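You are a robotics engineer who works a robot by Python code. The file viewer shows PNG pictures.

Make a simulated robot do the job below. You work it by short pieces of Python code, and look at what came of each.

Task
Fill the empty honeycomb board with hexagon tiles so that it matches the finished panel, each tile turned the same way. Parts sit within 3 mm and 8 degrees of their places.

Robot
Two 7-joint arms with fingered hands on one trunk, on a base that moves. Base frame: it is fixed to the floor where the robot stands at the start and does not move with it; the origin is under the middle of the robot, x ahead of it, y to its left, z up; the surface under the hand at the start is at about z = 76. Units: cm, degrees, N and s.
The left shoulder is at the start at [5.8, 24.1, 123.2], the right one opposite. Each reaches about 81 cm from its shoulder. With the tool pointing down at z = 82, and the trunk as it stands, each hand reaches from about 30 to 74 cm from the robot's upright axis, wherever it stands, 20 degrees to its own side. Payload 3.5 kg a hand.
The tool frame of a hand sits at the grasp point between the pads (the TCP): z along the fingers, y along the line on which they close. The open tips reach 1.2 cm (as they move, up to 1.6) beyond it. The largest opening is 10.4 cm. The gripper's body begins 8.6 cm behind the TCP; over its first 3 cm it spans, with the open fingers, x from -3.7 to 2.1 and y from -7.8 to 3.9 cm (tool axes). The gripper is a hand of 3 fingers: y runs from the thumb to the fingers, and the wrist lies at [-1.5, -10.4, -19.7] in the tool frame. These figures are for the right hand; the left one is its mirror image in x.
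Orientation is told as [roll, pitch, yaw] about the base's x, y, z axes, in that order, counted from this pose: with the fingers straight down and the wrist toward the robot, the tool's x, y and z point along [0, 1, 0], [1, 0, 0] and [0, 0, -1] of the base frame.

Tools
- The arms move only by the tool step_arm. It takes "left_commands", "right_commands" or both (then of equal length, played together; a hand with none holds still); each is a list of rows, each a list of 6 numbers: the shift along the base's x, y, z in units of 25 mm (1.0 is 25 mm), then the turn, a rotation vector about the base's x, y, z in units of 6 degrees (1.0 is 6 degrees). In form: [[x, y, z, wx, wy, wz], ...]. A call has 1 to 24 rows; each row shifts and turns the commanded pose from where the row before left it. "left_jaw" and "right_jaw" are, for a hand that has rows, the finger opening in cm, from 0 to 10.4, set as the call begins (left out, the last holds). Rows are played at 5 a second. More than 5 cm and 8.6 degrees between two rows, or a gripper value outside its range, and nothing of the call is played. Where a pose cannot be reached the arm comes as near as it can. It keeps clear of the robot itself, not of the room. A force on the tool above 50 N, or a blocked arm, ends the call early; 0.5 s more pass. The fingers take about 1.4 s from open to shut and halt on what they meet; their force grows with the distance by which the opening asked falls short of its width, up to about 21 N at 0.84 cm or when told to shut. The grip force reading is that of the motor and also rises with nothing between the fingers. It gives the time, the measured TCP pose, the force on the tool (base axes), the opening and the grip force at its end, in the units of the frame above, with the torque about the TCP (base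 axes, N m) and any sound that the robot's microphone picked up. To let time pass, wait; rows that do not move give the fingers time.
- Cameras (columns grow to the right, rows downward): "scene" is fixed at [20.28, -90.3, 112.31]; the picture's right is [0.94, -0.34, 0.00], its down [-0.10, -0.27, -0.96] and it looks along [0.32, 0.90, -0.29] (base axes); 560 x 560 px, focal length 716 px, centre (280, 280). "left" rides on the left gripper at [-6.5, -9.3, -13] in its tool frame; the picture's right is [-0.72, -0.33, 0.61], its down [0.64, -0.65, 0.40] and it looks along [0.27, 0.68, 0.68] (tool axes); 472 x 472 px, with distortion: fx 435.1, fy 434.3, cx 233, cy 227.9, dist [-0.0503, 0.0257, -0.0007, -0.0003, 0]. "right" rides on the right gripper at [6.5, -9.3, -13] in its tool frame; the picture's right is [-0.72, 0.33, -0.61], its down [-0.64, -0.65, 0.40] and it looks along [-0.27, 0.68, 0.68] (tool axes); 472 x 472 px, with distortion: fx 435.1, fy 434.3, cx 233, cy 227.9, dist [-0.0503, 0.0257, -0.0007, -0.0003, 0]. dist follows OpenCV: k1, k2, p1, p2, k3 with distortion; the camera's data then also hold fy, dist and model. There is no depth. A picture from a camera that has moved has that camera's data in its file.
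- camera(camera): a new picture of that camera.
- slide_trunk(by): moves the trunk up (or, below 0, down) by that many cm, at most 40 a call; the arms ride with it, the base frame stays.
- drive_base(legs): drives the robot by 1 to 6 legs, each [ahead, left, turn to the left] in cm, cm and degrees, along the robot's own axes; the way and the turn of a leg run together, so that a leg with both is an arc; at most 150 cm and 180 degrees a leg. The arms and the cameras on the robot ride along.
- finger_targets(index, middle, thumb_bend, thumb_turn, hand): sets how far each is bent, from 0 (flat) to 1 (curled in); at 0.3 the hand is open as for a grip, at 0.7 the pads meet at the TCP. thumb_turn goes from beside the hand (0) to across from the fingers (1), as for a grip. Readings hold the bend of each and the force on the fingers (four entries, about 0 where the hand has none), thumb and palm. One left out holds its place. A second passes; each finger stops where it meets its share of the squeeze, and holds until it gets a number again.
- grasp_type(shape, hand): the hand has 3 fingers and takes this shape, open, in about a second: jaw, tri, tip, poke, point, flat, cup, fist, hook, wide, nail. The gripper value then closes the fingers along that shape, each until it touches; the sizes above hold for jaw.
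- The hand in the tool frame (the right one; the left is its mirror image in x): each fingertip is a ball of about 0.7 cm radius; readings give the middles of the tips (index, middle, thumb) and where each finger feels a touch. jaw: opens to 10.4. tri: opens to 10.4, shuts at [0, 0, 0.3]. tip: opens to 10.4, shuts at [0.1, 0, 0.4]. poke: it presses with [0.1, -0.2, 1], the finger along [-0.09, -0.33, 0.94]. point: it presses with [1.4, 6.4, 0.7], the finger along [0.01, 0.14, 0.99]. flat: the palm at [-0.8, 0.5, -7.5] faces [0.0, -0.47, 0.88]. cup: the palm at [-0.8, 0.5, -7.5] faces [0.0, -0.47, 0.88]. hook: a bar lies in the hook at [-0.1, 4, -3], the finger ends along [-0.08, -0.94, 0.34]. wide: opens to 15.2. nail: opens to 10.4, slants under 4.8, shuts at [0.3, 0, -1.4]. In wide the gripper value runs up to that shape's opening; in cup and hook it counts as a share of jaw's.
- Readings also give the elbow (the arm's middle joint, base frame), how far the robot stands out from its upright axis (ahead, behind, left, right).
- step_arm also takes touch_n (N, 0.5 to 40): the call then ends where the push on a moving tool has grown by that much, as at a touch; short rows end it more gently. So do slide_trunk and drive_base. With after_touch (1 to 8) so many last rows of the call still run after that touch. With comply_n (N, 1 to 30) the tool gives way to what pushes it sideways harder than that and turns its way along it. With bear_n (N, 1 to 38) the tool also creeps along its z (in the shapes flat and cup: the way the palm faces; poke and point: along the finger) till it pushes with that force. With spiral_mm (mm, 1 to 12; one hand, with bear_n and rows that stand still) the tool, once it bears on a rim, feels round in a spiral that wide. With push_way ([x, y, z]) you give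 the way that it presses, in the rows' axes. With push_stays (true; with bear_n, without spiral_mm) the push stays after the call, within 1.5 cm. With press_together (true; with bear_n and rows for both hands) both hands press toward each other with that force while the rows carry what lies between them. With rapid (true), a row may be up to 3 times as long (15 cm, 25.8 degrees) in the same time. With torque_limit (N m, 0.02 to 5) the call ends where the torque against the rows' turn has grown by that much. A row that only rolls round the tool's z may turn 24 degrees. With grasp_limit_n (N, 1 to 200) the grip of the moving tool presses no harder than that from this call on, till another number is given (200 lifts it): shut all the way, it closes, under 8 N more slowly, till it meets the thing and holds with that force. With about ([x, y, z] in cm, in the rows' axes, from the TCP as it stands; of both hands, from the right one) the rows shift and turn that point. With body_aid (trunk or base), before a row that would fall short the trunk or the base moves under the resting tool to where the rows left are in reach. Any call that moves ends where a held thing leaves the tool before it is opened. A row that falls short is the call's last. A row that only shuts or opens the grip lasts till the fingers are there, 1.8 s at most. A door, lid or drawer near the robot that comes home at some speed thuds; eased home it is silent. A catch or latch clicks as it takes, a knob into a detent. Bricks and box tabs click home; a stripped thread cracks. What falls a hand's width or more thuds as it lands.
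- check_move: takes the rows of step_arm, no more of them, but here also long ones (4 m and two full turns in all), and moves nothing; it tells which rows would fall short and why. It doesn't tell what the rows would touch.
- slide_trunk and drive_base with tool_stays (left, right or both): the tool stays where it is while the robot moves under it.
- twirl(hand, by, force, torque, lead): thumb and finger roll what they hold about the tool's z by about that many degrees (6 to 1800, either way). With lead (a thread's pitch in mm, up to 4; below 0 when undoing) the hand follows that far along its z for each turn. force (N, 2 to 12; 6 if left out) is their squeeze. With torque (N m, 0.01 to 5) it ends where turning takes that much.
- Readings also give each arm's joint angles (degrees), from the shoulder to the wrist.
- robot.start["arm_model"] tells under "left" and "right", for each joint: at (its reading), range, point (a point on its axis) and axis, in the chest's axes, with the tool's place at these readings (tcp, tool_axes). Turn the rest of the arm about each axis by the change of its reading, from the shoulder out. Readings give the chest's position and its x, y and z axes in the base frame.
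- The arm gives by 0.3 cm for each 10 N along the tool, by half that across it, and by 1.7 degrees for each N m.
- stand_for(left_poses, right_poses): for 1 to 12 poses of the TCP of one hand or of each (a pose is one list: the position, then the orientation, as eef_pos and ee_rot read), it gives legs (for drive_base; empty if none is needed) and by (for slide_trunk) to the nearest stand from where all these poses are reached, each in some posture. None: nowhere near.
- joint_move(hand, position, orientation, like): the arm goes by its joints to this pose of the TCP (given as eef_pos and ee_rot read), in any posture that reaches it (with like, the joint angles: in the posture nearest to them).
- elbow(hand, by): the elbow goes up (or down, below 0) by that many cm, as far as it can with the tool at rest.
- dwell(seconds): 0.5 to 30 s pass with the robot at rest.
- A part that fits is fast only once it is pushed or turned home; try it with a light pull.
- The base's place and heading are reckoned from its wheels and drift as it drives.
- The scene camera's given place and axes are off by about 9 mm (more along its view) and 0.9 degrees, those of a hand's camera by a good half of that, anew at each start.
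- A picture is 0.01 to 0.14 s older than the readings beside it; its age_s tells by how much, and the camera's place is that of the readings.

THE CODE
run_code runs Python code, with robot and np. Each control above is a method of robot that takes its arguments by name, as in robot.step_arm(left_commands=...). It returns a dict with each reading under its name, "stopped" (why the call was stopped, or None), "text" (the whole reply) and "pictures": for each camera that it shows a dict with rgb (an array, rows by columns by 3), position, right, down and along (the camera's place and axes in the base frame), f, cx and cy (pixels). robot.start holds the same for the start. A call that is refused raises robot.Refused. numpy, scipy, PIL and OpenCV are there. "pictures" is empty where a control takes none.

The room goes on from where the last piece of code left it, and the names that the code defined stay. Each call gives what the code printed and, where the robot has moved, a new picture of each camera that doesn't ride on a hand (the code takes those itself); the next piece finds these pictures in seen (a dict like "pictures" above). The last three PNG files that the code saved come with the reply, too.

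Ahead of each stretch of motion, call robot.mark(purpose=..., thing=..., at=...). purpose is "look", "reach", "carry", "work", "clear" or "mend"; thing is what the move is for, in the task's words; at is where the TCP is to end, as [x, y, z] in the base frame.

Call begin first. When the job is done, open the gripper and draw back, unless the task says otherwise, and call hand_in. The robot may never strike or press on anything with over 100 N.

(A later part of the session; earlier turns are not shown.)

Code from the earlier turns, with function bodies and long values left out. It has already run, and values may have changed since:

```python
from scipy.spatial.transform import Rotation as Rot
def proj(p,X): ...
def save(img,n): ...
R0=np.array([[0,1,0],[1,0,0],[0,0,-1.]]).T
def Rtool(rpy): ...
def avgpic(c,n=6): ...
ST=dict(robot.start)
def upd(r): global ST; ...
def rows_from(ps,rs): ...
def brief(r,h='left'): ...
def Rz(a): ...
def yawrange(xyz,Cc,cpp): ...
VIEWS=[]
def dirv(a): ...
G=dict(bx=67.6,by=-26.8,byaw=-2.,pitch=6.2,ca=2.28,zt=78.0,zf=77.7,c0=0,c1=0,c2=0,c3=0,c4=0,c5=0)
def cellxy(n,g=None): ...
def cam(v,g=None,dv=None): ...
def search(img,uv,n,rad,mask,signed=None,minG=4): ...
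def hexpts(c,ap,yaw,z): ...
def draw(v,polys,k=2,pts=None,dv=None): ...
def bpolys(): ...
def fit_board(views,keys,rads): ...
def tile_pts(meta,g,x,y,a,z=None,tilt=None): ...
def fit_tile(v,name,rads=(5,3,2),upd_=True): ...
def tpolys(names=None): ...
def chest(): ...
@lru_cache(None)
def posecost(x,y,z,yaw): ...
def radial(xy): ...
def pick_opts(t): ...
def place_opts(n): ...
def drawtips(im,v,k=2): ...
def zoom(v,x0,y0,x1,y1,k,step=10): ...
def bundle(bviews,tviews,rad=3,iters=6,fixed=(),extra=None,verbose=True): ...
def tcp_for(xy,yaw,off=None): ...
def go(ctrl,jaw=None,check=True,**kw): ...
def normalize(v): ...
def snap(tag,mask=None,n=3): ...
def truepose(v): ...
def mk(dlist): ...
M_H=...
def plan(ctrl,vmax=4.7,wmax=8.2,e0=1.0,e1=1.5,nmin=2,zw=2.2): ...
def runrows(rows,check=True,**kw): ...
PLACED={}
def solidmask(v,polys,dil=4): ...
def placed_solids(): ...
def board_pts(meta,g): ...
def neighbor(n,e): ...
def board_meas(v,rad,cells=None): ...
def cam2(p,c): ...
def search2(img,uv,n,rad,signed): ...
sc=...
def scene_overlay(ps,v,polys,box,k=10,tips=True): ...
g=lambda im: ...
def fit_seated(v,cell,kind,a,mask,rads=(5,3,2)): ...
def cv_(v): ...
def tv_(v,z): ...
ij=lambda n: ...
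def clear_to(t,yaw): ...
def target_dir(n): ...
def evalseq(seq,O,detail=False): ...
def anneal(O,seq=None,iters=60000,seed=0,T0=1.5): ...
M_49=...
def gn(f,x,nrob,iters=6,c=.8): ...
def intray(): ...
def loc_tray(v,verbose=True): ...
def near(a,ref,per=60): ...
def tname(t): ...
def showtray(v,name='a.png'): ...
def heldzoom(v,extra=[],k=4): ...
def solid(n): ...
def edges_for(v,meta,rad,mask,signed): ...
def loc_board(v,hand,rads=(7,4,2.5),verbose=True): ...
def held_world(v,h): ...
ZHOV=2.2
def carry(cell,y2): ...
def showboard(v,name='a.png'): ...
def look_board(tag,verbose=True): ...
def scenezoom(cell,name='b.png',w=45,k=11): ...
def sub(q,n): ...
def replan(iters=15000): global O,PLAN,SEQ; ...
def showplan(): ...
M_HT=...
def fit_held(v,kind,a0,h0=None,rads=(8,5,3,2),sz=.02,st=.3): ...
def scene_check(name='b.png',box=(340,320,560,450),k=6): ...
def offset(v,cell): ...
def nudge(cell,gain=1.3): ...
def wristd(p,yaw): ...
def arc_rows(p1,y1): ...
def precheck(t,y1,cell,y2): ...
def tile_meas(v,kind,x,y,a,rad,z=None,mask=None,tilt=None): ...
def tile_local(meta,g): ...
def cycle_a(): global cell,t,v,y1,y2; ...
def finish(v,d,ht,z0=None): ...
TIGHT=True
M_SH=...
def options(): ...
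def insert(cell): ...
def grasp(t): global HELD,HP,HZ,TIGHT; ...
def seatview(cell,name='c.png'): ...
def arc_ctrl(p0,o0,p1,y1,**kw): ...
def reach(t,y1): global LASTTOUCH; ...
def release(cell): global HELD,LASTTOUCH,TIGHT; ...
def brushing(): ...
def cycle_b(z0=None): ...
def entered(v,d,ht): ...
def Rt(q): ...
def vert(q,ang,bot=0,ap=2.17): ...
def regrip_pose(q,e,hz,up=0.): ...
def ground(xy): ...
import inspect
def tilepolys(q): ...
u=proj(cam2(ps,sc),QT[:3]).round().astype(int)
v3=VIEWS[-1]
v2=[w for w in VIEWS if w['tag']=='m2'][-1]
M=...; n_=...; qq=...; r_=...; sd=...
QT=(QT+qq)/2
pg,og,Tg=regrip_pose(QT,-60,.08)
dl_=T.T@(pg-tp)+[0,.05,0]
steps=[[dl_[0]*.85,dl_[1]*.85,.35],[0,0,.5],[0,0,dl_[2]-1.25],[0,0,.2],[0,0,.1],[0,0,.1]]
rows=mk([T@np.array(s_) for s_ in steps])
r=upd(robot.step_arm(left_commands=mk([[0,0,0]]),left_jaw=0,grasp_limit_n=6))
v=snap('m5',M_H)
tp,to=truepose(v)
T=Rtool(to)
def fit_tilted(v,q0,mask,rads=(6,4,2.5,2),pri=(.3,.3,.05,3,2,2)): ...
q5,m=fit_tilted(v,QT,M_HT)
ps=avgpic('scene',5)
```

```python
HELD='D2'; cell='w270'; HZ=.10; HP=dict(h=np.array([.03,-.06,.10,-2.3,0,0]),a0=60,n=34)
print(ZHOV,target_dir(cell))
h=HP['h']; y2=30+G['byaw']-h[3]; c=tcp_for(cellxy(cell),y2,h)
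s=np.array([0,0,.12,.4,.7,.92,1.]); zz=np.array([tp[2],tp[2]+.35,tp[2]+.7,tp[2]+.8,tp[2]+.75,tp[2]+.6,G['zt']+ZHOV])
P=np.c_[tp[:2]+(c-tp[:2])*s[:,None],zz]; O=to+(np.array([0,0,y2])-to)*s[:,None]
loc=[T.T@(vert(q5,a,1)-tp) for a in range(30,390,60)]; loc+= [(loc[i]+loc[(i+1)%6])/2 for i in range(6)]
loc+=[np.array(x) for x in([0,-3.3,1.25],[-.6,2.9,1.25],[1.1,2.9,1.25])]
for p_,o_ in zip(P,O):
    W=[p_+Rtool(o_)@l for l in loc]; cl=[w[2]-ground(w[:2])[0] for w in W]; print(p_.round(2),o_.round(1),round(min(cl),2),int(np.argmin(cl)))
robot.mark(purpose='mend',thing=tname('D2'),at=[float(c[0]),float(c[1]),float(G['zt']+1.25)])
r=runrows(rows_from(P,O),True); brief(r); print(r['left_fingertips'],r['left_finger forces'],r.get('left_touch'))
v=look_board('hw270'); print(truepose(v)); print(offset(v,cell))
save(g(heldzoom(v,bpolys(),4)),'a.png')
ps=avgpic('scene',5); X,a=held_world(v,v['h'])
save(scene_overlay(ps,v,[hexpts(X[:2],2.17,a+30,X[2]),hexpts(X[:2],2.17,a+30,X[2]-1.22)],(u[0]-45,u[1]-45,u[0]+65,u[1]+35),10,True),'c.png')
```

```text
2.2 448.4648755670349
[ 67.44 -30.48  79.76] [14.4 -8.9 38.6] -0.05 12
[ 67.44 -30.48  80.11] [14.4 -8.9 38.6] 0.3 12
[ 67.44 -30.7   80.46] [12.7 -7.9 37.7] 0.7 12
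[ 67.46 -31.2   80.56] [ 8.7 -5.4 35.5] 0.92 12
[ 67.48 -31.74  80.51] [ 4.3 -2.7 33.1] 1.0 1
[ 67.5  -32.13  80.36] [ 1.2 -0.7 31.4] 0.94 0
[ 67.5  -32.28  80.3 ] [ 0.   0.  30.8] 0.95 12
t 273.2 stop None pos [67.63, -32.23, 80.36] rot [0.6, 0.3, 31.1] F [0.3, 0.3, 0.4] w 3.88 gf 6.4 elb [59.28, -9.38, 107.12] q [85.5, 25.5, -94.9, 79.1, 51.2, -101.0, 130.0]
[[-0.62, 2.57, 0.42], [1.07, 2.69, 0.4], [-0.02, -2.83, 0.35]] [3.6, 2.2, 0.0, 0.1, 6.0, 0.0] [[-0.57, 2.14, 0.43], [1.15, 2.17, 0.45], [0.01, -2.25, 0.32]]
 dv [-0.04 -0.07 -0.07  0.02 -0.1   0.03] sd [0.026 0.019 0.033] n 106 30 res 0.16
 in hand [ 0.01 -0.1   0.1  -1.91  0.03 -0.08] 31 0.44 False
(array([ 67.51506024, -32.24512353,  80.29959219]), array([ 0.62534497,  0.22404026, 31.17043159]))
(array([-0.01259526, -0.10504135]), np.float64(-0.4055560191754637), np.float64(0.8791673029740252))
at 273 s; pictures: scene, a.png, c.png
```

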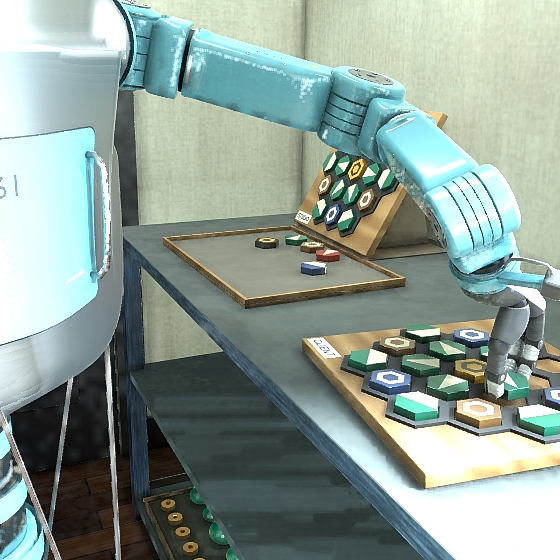

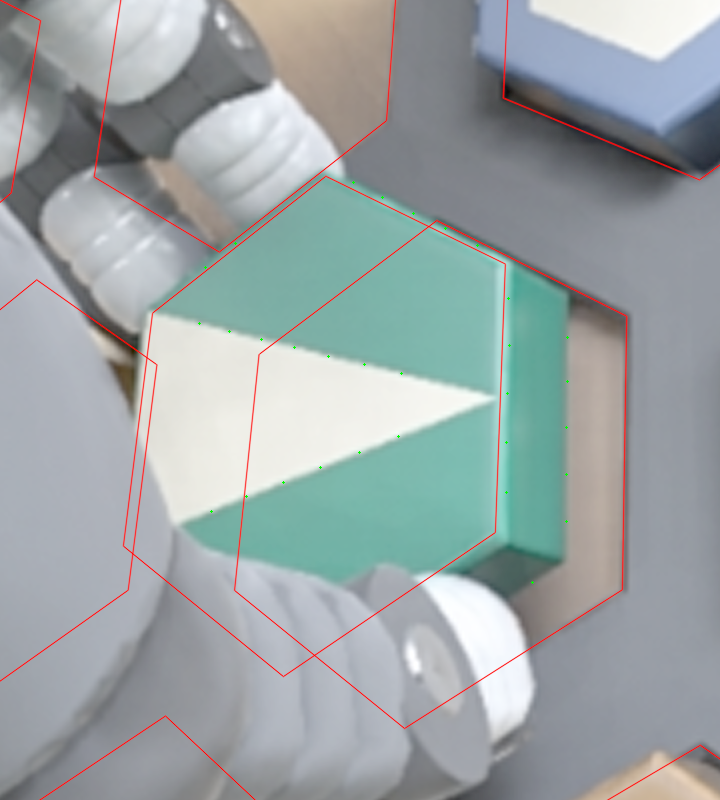

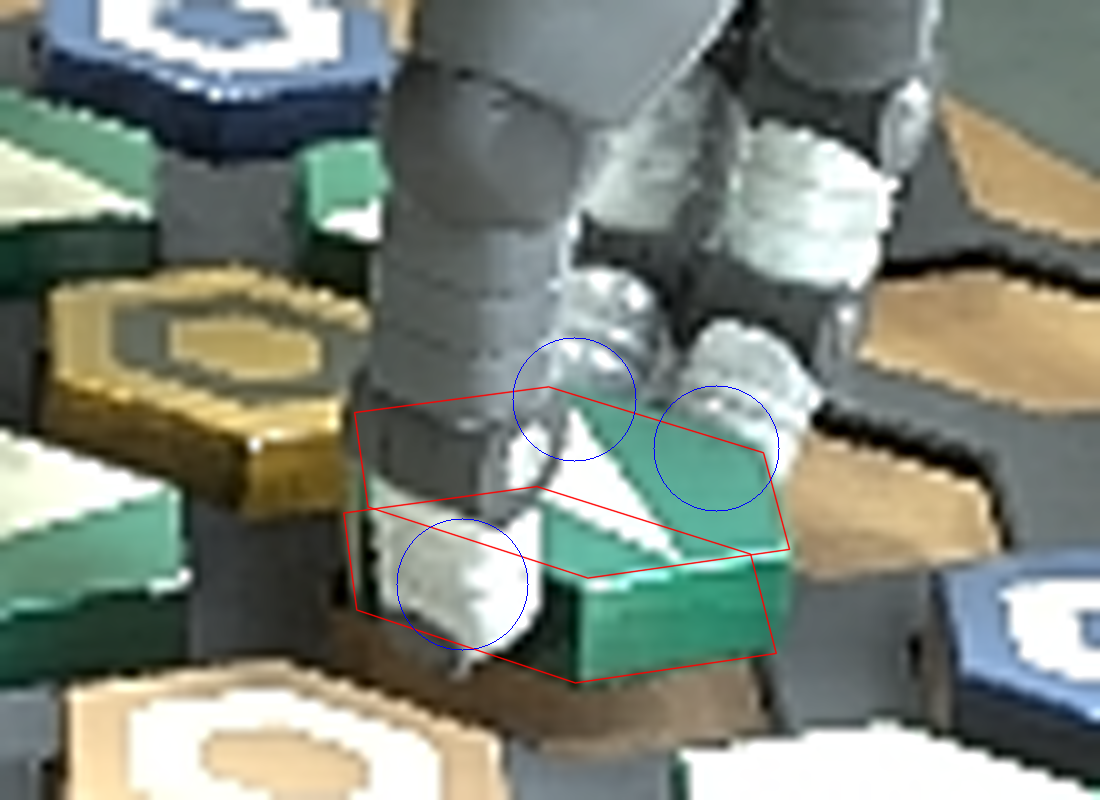

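```python
v=VIEWS[-1]; tp,to=truepose(v); T=Rtool(to); X,a=held_world(v,HP['h'])
for pri in [(.3,.3,.02,3,.3,.3),(.3,.3,.03,3,1.5,1.5),(.3,.3,.1,3,3,3)]:
    q6,m=fit_tilted(v,np.r_[X,a,to[0]*.86-to[1]*.5,to[0]*.5+to[1]*.86],M_HT,rads=(4,2.5,2),pri=pri)
    bot=q6[:3]+Rt(q6)@[0,0,-1.22]
    print(' in tool',(T.T@(q6[:3]-tp)).round(2),'bottom centre',bot.round(2),'to cell',(cellxy(cell)-bot[:2]).round(2))
save(g(draw(v,tilepolys(q6),k=5,dv=v['dv'],pts=m[1])[240*5:390*5,200*5:350*5]),'a.png')
save(scene_overlay(ps,v,tilepolys(q6)+[hexpts(cellxy(cell),G['ca'],G['byaw'],G['zt'])],(u[0]-45,u[1]-45,u[0]+65,u[1]+35),10,False),'c.png')
```

```text
[ 67.42 -32.29  80.2   89.24   0.51   0.43] [0.01 0.02 0.02 0.67 0.29 0.29] 31 0.436185365580644
 in tool [ 0.01 -0.1   0.1 ] bottom centre [ 67.41 -32.27  78.98] to cell [ 0.02 -0.01]
[ 67.42 -32.27  80.2   89.48   1.88  -1.  ] [0.01 0.02 0.03 0.65 0.74 0.96] 34 0.27390716930746917
 in tool [ 0.03 -0.09  0.1 ] bottom centre [ 67.44 -32.23  78.99] to cell [-0.   -0.05]
[ 67.42 -32.28  80.22  89.3    2.05  -1.93] [0.03 0.05 0.08 0.65 0.82 1.21] 34 0.18363910311975404
 in tool [ 0.02 -0.1   0.08] bottom centre [ 67.46 -32.23  79.  ] to cell [-0.02 -0.05]
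at 273 s; pictures: a.png, c.png
```

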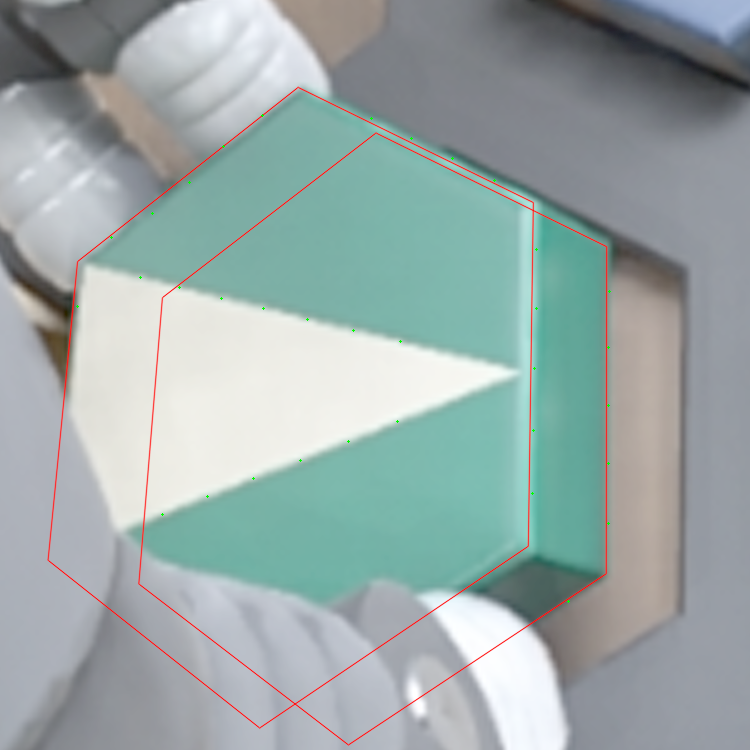

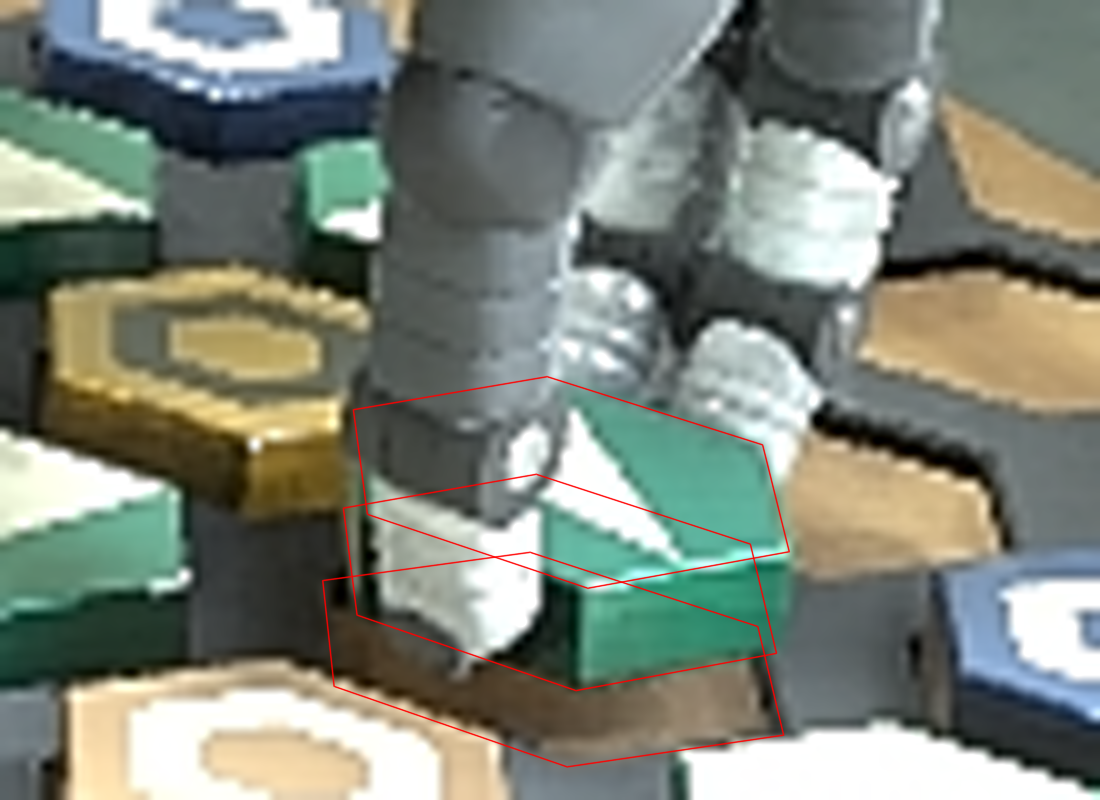

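```python
HP['h']=np.array([.02,-.085,.10,-1.9,0,0]); v['h']=HP['h']
v,d,dy,ht=insert(cell)
print(entered(v,d,ht)); save(g(heldzoom(v,bpolys(),4)),'a.png')
ps=avgpic('scene',5); X,a=held_world(v,v['h'])
save(scene_overlay(ps,v,[hexpts(cellxy(cell),G['ca'],G['byaw'],G['zt']),hexpts(cellxy(cell),2.15,G['byaw'],X[2])],(u[0]-45,u[1]-45,u[0]+65,u[1]+35),10,False),'c.png')
```

```text
insert corr [ 0.   -0.08] -0.8 t 275.1 stopped in row 7  F [-0.5, 0.1, 0.8] [4.3, 3.1, 0.0, 0.1, 6.2, 0.1] [[-0.55, 2.22, 0.49], [1.12, 2.24, 0.61], [0.0, -2.31, 0.28]]
 dv [-0.03  0.   -0.08 -0.02  0.    0.05] sd [0.032 0.027 0.036] n 90 30 res 0.16
 in hand [ 0.01 -0.07  0.1  -0.65 -0.04 -0.01] 27 0.48 False
 left over [-0.01 -0.01] 0.0 underside over rim -0.05 tcp over rim 1.27
True
at 275 s; pictures: scene, a.png, c.png
```

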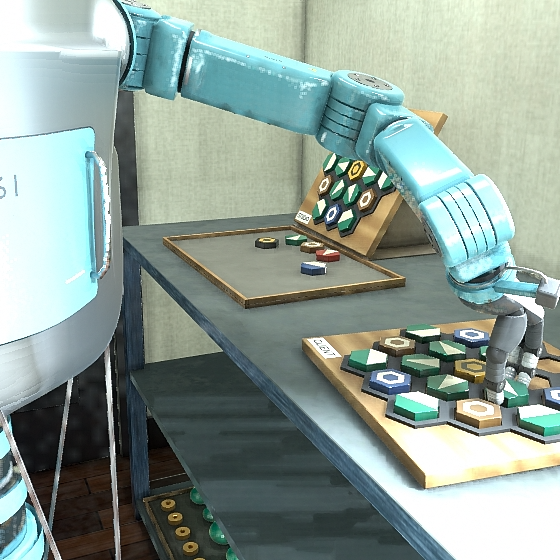

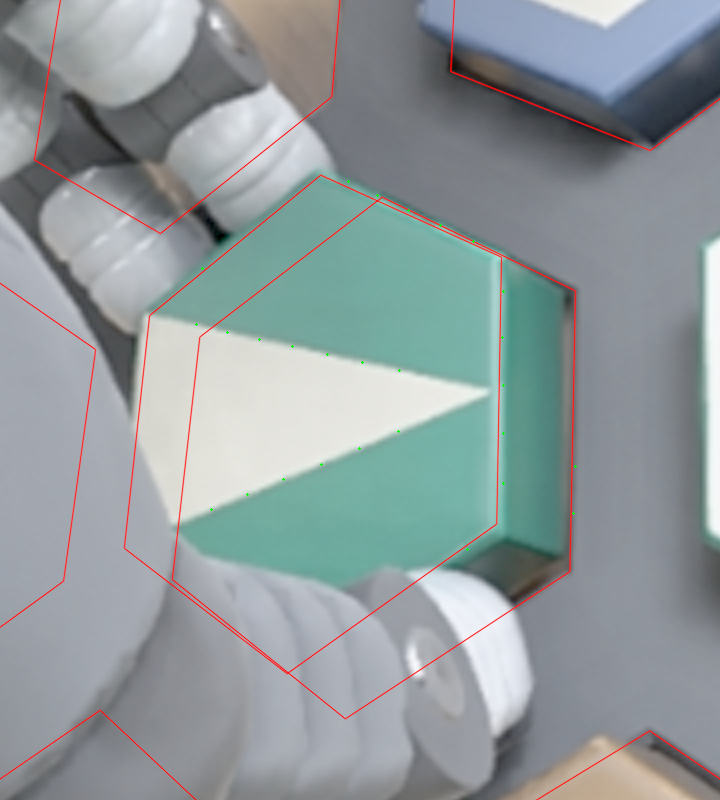

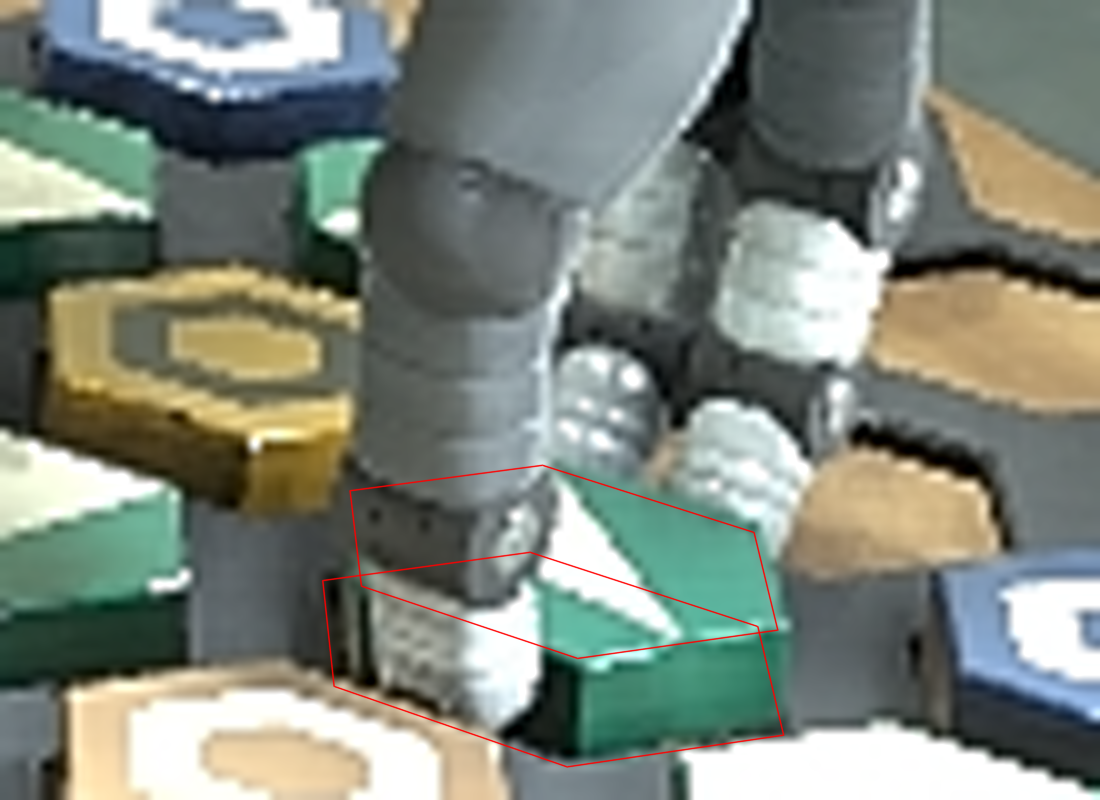

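```python
ok=finish(v,d,ht); seatview(cell,'a.png'); print(ok,TIGHT,len(PLACED))
```

```text
open t 276.2 w 4.54 F [0.1, -0.2, 0.8] [0.4, 0.2, 0.0, 0.0, 0.0, 0.0] [[-0.93, 3.1, 1.15], [0.71, 2.85, 1.23], None] seated [-0.08 -0.18  0.74  0.31 -0.82 -0.33 26.  ]
True True 17
at 276 s; pictures: scene, b.png, a.png
```

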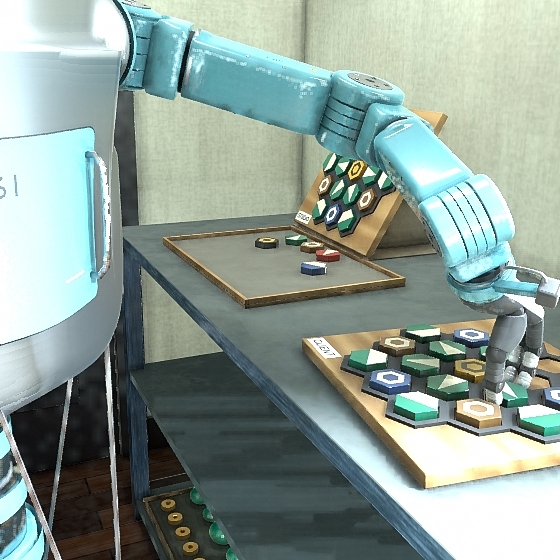

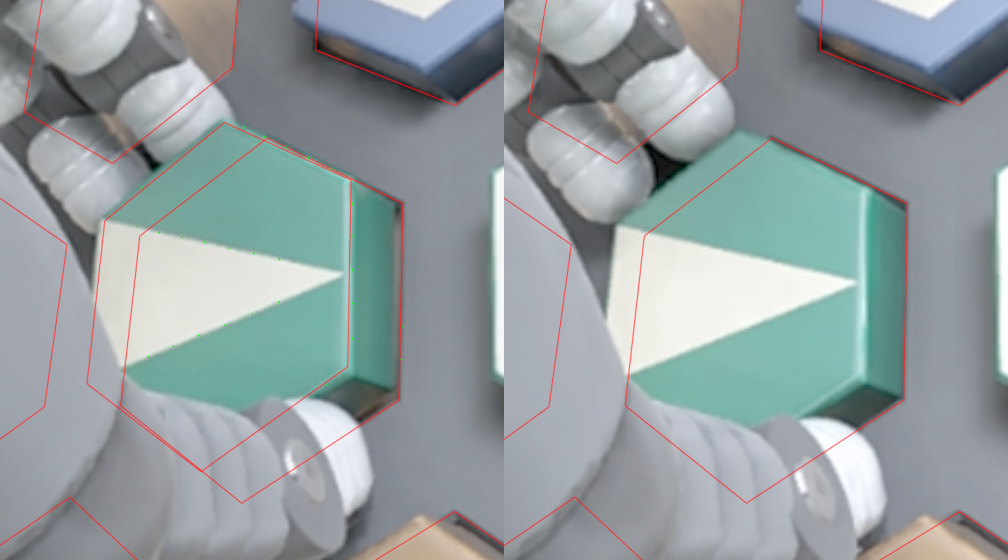

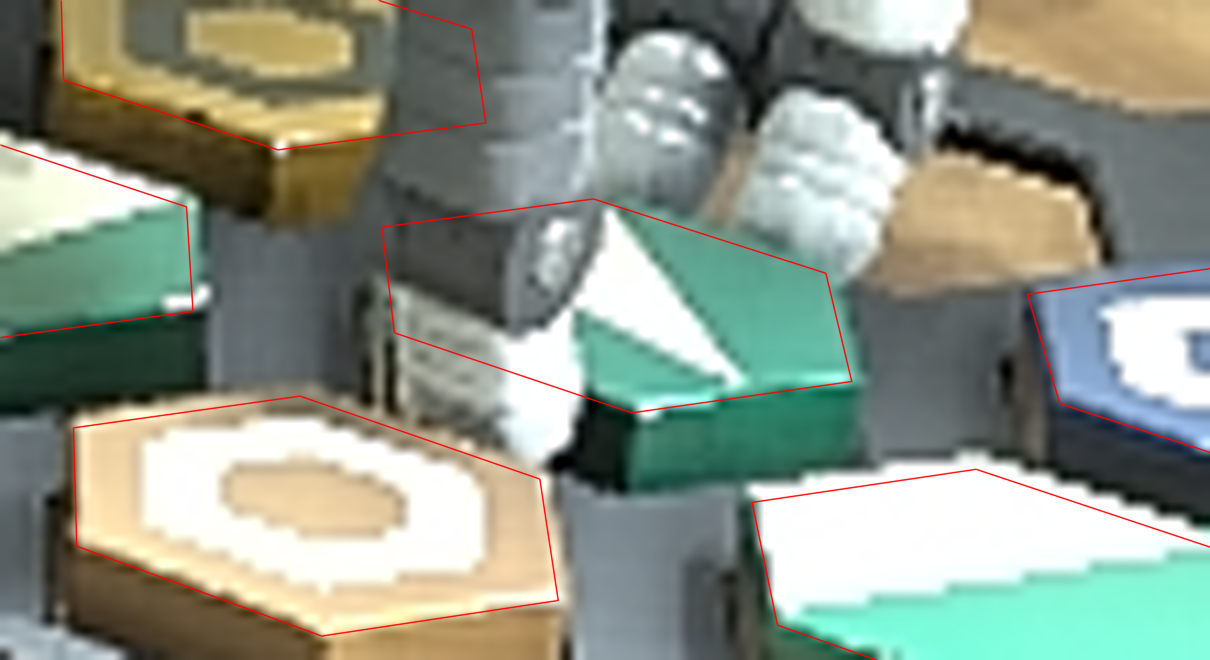

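```python
HG=.12
src=inspect.getsource(grasp).replace('if e>.08 or e<-.12','if e>.05 or e<-.12'); exec(src)
z0=cycle_a(); save(g(z0),'b.png')
```

```text
== w330 D5 ['w', 'green'] 104 28 clear 0.55 (False, True)
 path {}
reach D5 21 t 280.8 stop None pos [71.09, 44.1, 80.05] rot [0.3, 0.0, 103.1] F [-0.2, -0.5, -0.2] w 4.66 gf 0.0 elb [49.66, 25.99, 114.89] q [76.6, 101.8, -114.6, 59.1, 81.2, -62.5, 114.1]
 dv [-0.08 -0.    0.02 -0.01  0.02  0.  ] res 0.30 {'D5': [0.08, 0.0, -0.05, 36.0]}
 height error -0.07 w 4.96
 grasp corr [0.07 0.05] 0.3 t 283.4 w 4.12 F [-0.2, 0.3, 0.6] [3.4, 1.8, 0.0, 0.1, 5.3, 0.0] [[-0.61, 2.21, 0.37], [1.15, 2.19, 0.43], [-0.03, -2.17, 0.33]]
 held [ 0.05  0.07  0.07  0.49 -0.    0.08] 0.1 29 0.34 moved {}
at 283 s; pictures: scene, a.png, c.png, b.png
```

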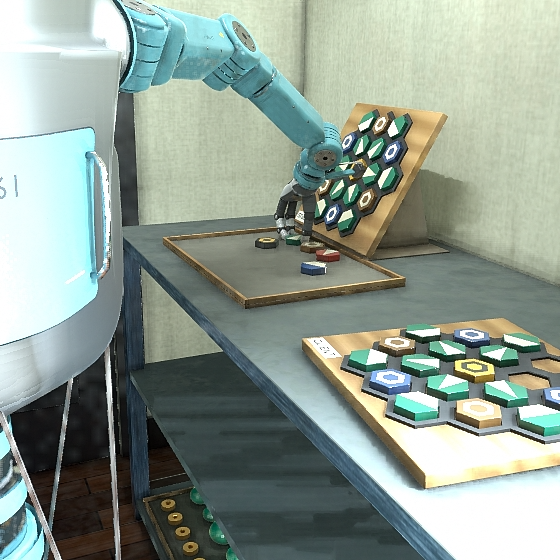

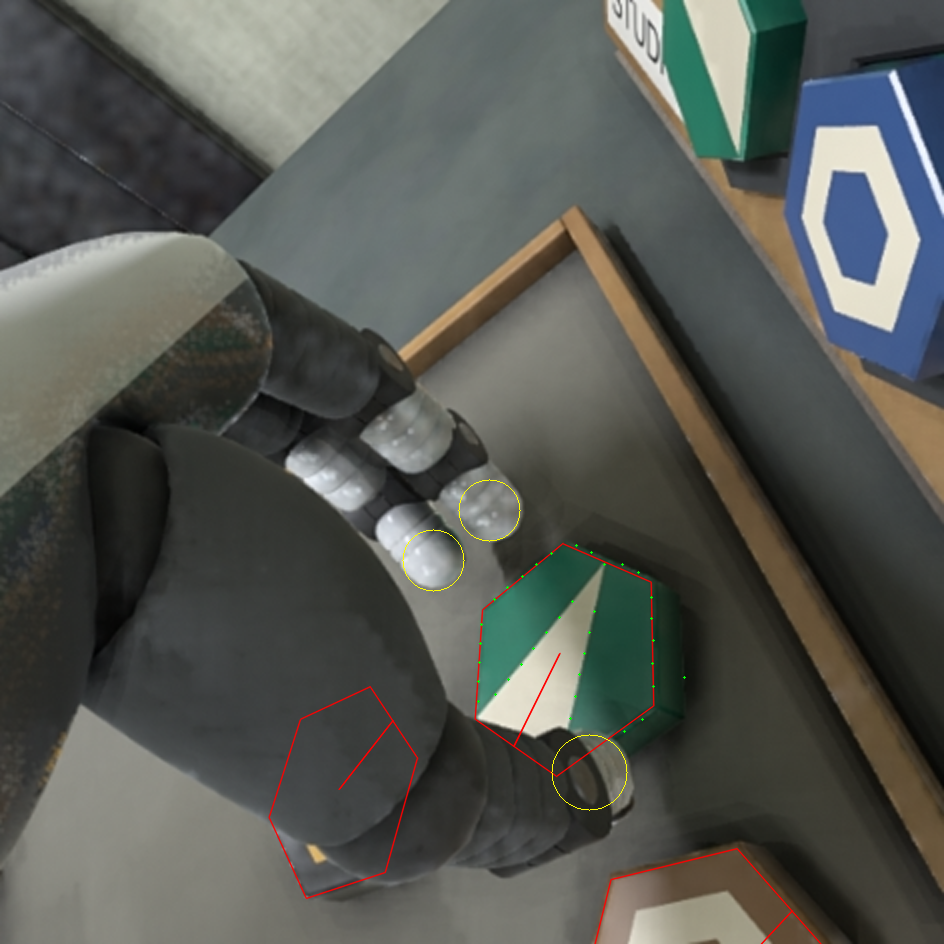

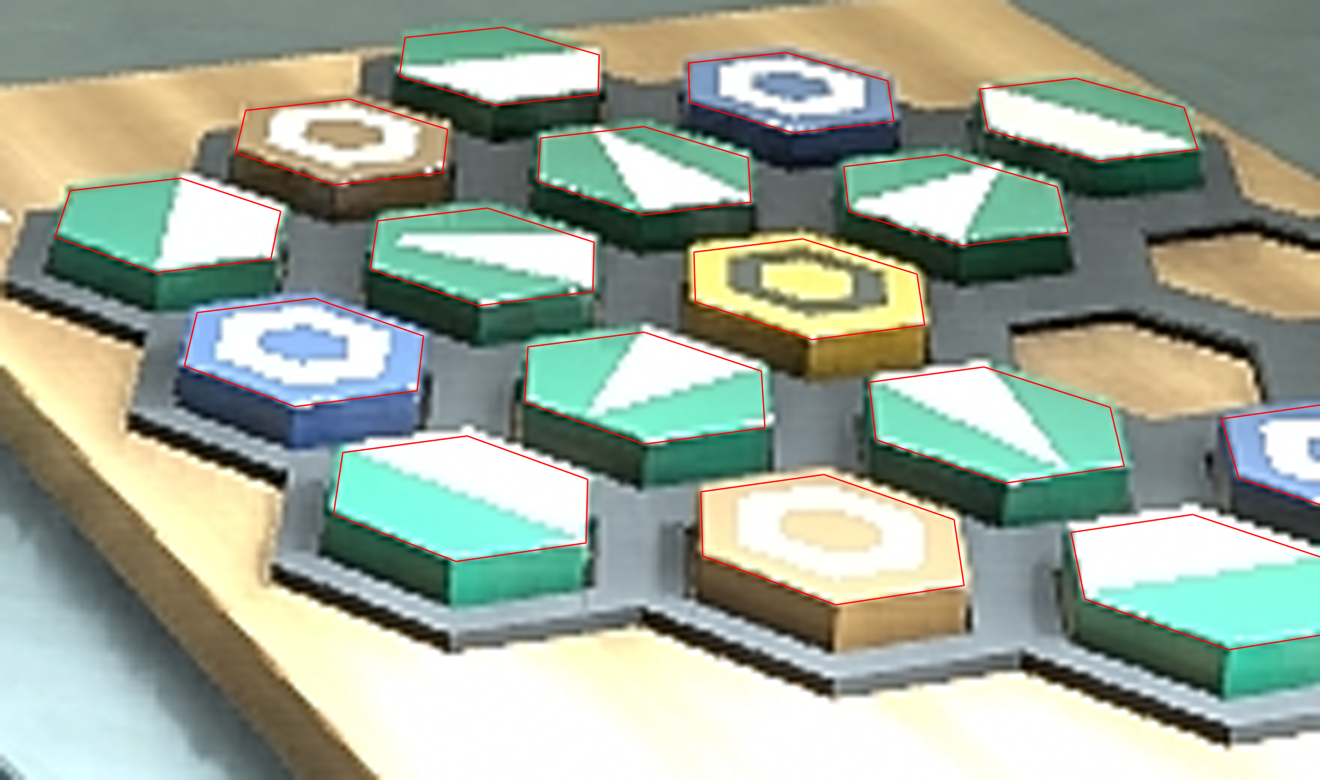

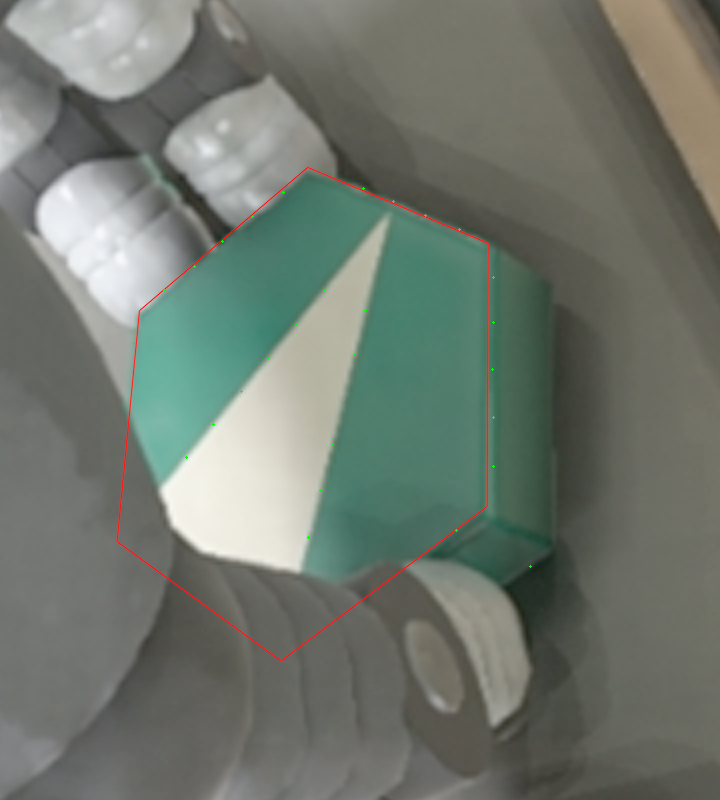

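```python
v=carry(cell,y2); print(ST['left_touch'],ST['left_finger forces']); v,d,dy,ht=insert(cell)
print(entered(v,d,ht)); save(g(heldzoom(v,bpolys(),4)),'a.png')
ps=avgpic('scene',5); X,a=held_world(v,v['h']); u=proj(cam2(ps,sc),X).round().astype(int); x0=min(u[0]-55,450)
save(scene_overlay(ps,v,[hexpts(cellxy(cell),G['ca'],G['byaw'],G['zt']),hexpts(cellxy(cell),2.15,G['byaw'],X[2])],(x0,u[1]-35,x0+110,u[1]+35),10,False),'c.png')
```

```text
carry w330 20 t 287.9 stop None pos [72.95, -29.46, 80.43] rot [-0.1, 0.4, 28.3] F [-0.4, 0.1, -0.8] w 4.09 gf 5.8 elb [60.43, -6.25, 107.28] q [84.6, 32.1, -92.7, 77.8, 47.3, -95.2, 120.9]
 dv [-0.02 -0.02 -0.01  0.07 -0.03  0.01] sd [0.034 0.024 0.039] n 51 17 res 0.13
 in hand [0.05 0.03 0.07 0.18 0.03 0.04] 34 0.27 True
[[-0.53, 2.17, 0.43], [1.05, 2.22, 0.42], [-0.02, -2.24, 0.27]] [3.7, 1.9, 0.0, 0.1, 5.4, 0.0]
 insert corr [-0.    0.05] -0.2 t 289.7 stopped in row 7  F [0.1, 0.3, -0.4] [3.9, 1.8, 0.1, 0.0, 6.0, 0.1] [[-0.56, 2.23, 0.37], [1.06, 2.17, 0.32], [-0.07, -2.22, 0.34]]
 dv [ 0.   -0.   -0.03 -0.    0.04 -0.01] sd [0.031 0.027 0.035] n 48 18 res 0.12
 in hand [0.06 0.03 0.07 0.16 0.02 0.06] 32 0.24 True
 left over [-0.06 -0.05] 0.4 underside over rim -0.05 tcp over rim 1.24
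True
at 290 s; pictures: scene, a.png, c.png
```

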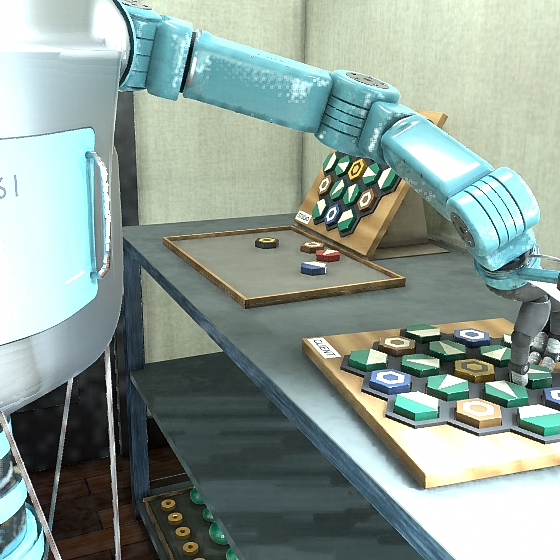

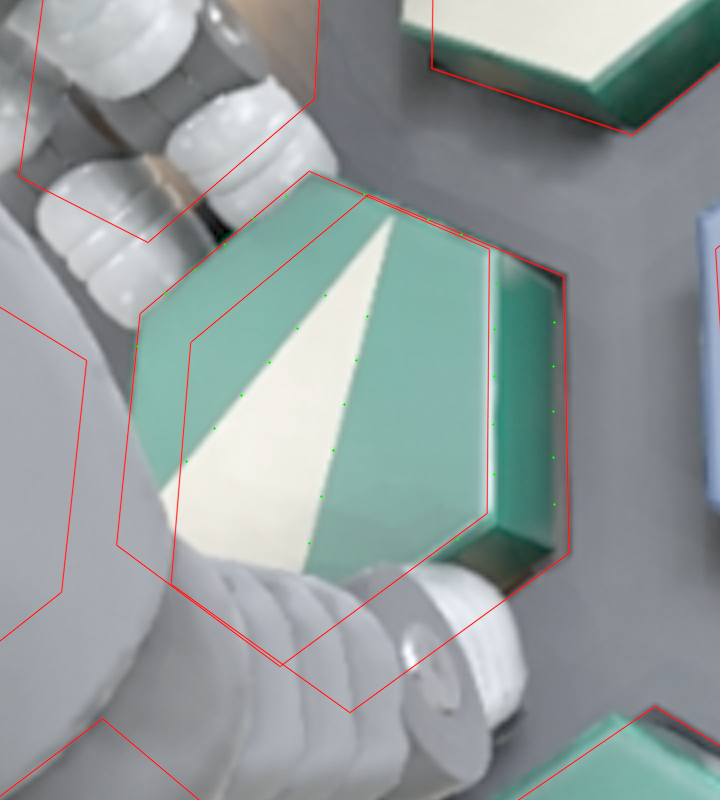

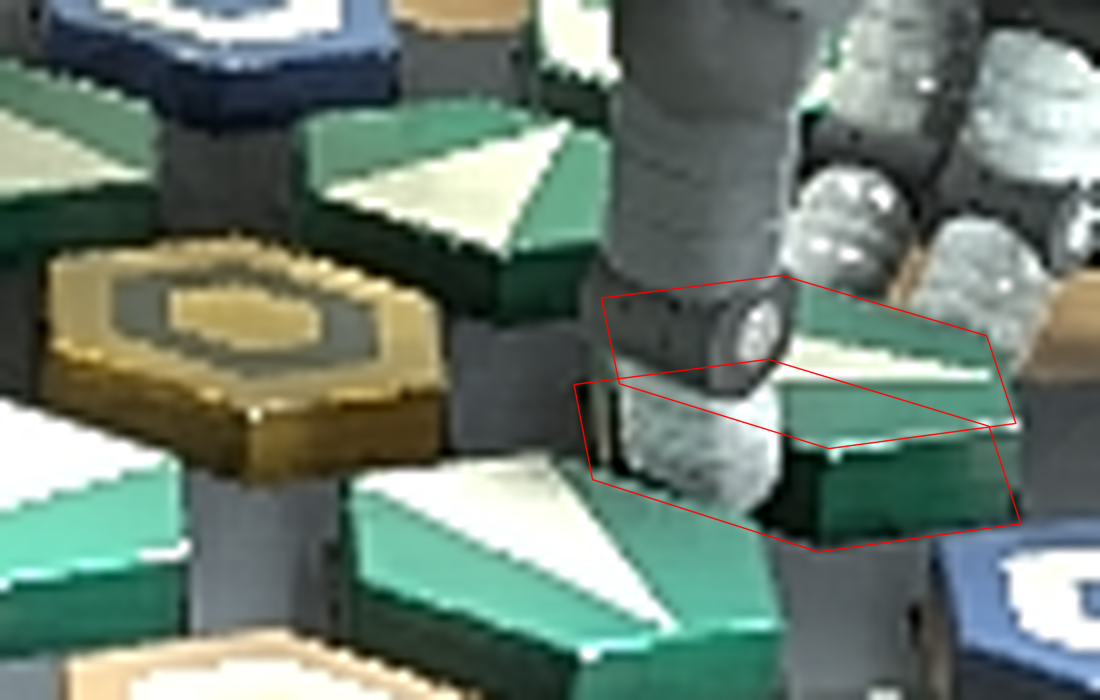

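```python
ok=finish(v,d,ht); seatview(cell,'a.png'); print(ok,TIGHT,len(PLACED))
```

```text
open t 290.6 w 4.46 F [0.2, 1.2, 1.0] [0.2, 0.0, 0.0, 0.1, 0.2, 0.0] None seated [ 0.04 -0.05  0.08  0.14 -0.09  1.2  25.  ]
True True 18
at 291 s; pictures: scene, b.png, a.png
```

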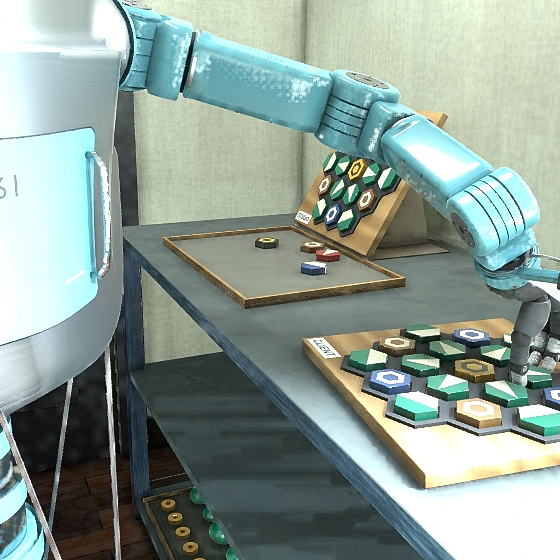

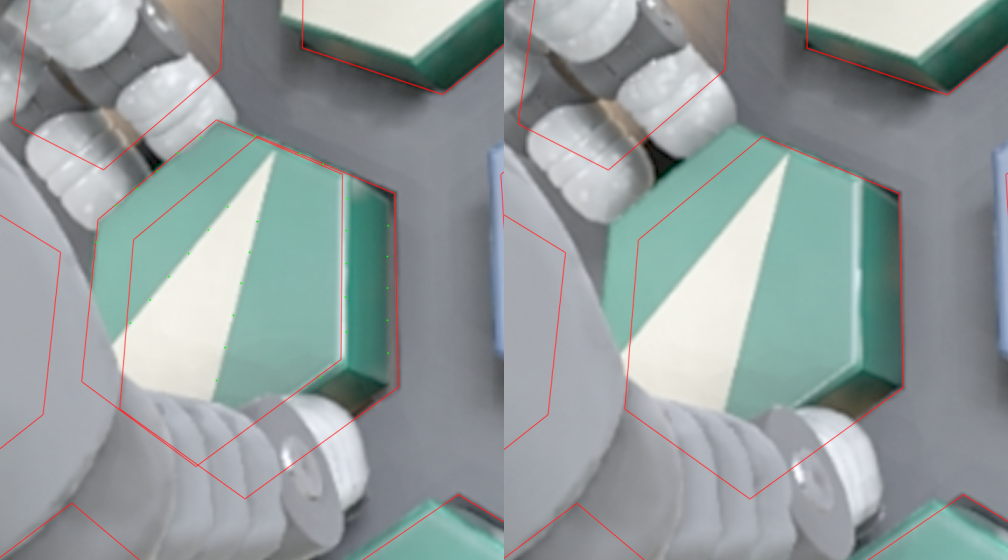

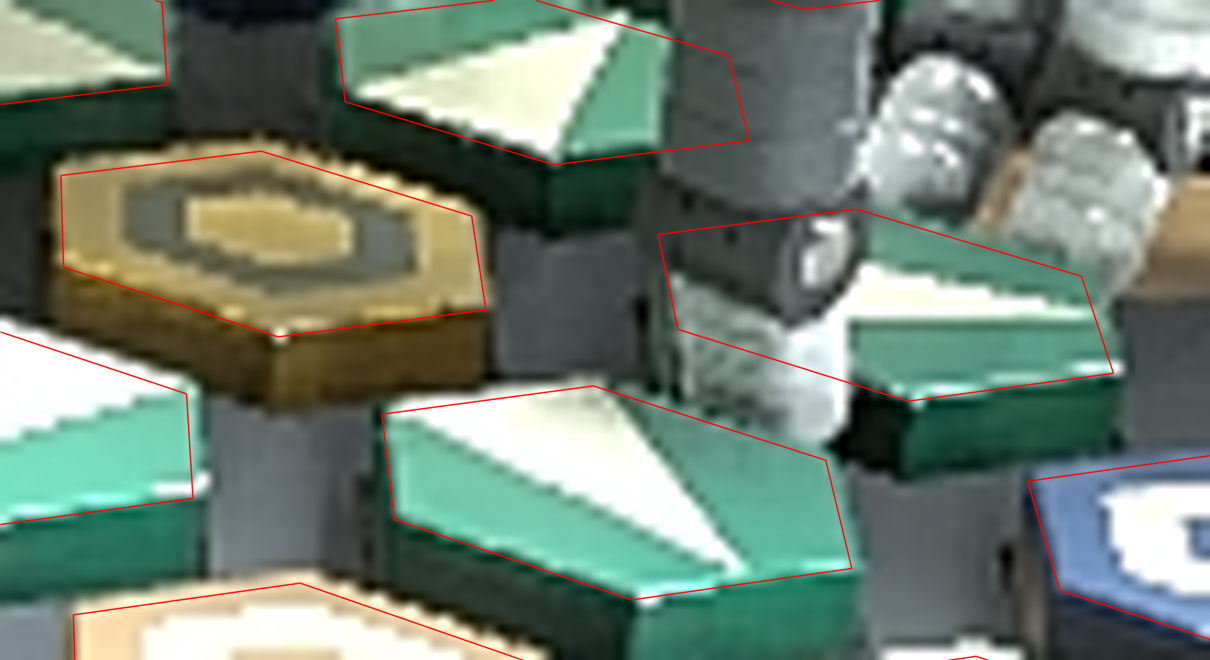

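```python
HG=.13
z0=cycle_a(); save(g(z0),'b.png')
```

```text
== r0 D4 ['r', 'brown'] 87 -32 clear 0.51 (False, True)
 path {}
reach D4 19 t 294.6 stop None pos [72.18, 37.51, 79.91] rot [0.4, -0.3, 86.7] F [0.3, -0.1, 0.4] w 4.59 gf 0.0 elb [47.69, 27.5, 116.47] q [76.3, 106.7, -108.7, 79.3, 64.9, -63.1, 118.7]
 dv [-0.02  0.01 -0.    0.    0.    0.  ] res 0.18 {'D4': [0.02, -0.01, -0.08, 49.0]}
 height error 0.03 w 4.92
 grasp corr [ 0.05 -0.1 ] 0.1 t 297.3 w 4.09 F [1.1, 0.3, 0.8] [3.2, 1.8, 0.0, 0.0, 5.0, 0.1] [[-0.63, 2.27, 0.51], [1.05, 2.14, 0.45], [0.01, -2.15, 0.25]]
 held [ 0.11 -0.02  0.14  0.88 -0.01  0.02] 0.21 50 0.22 moved {}
at 297 s; pictures: scene, a.png, c.png, b.png
```

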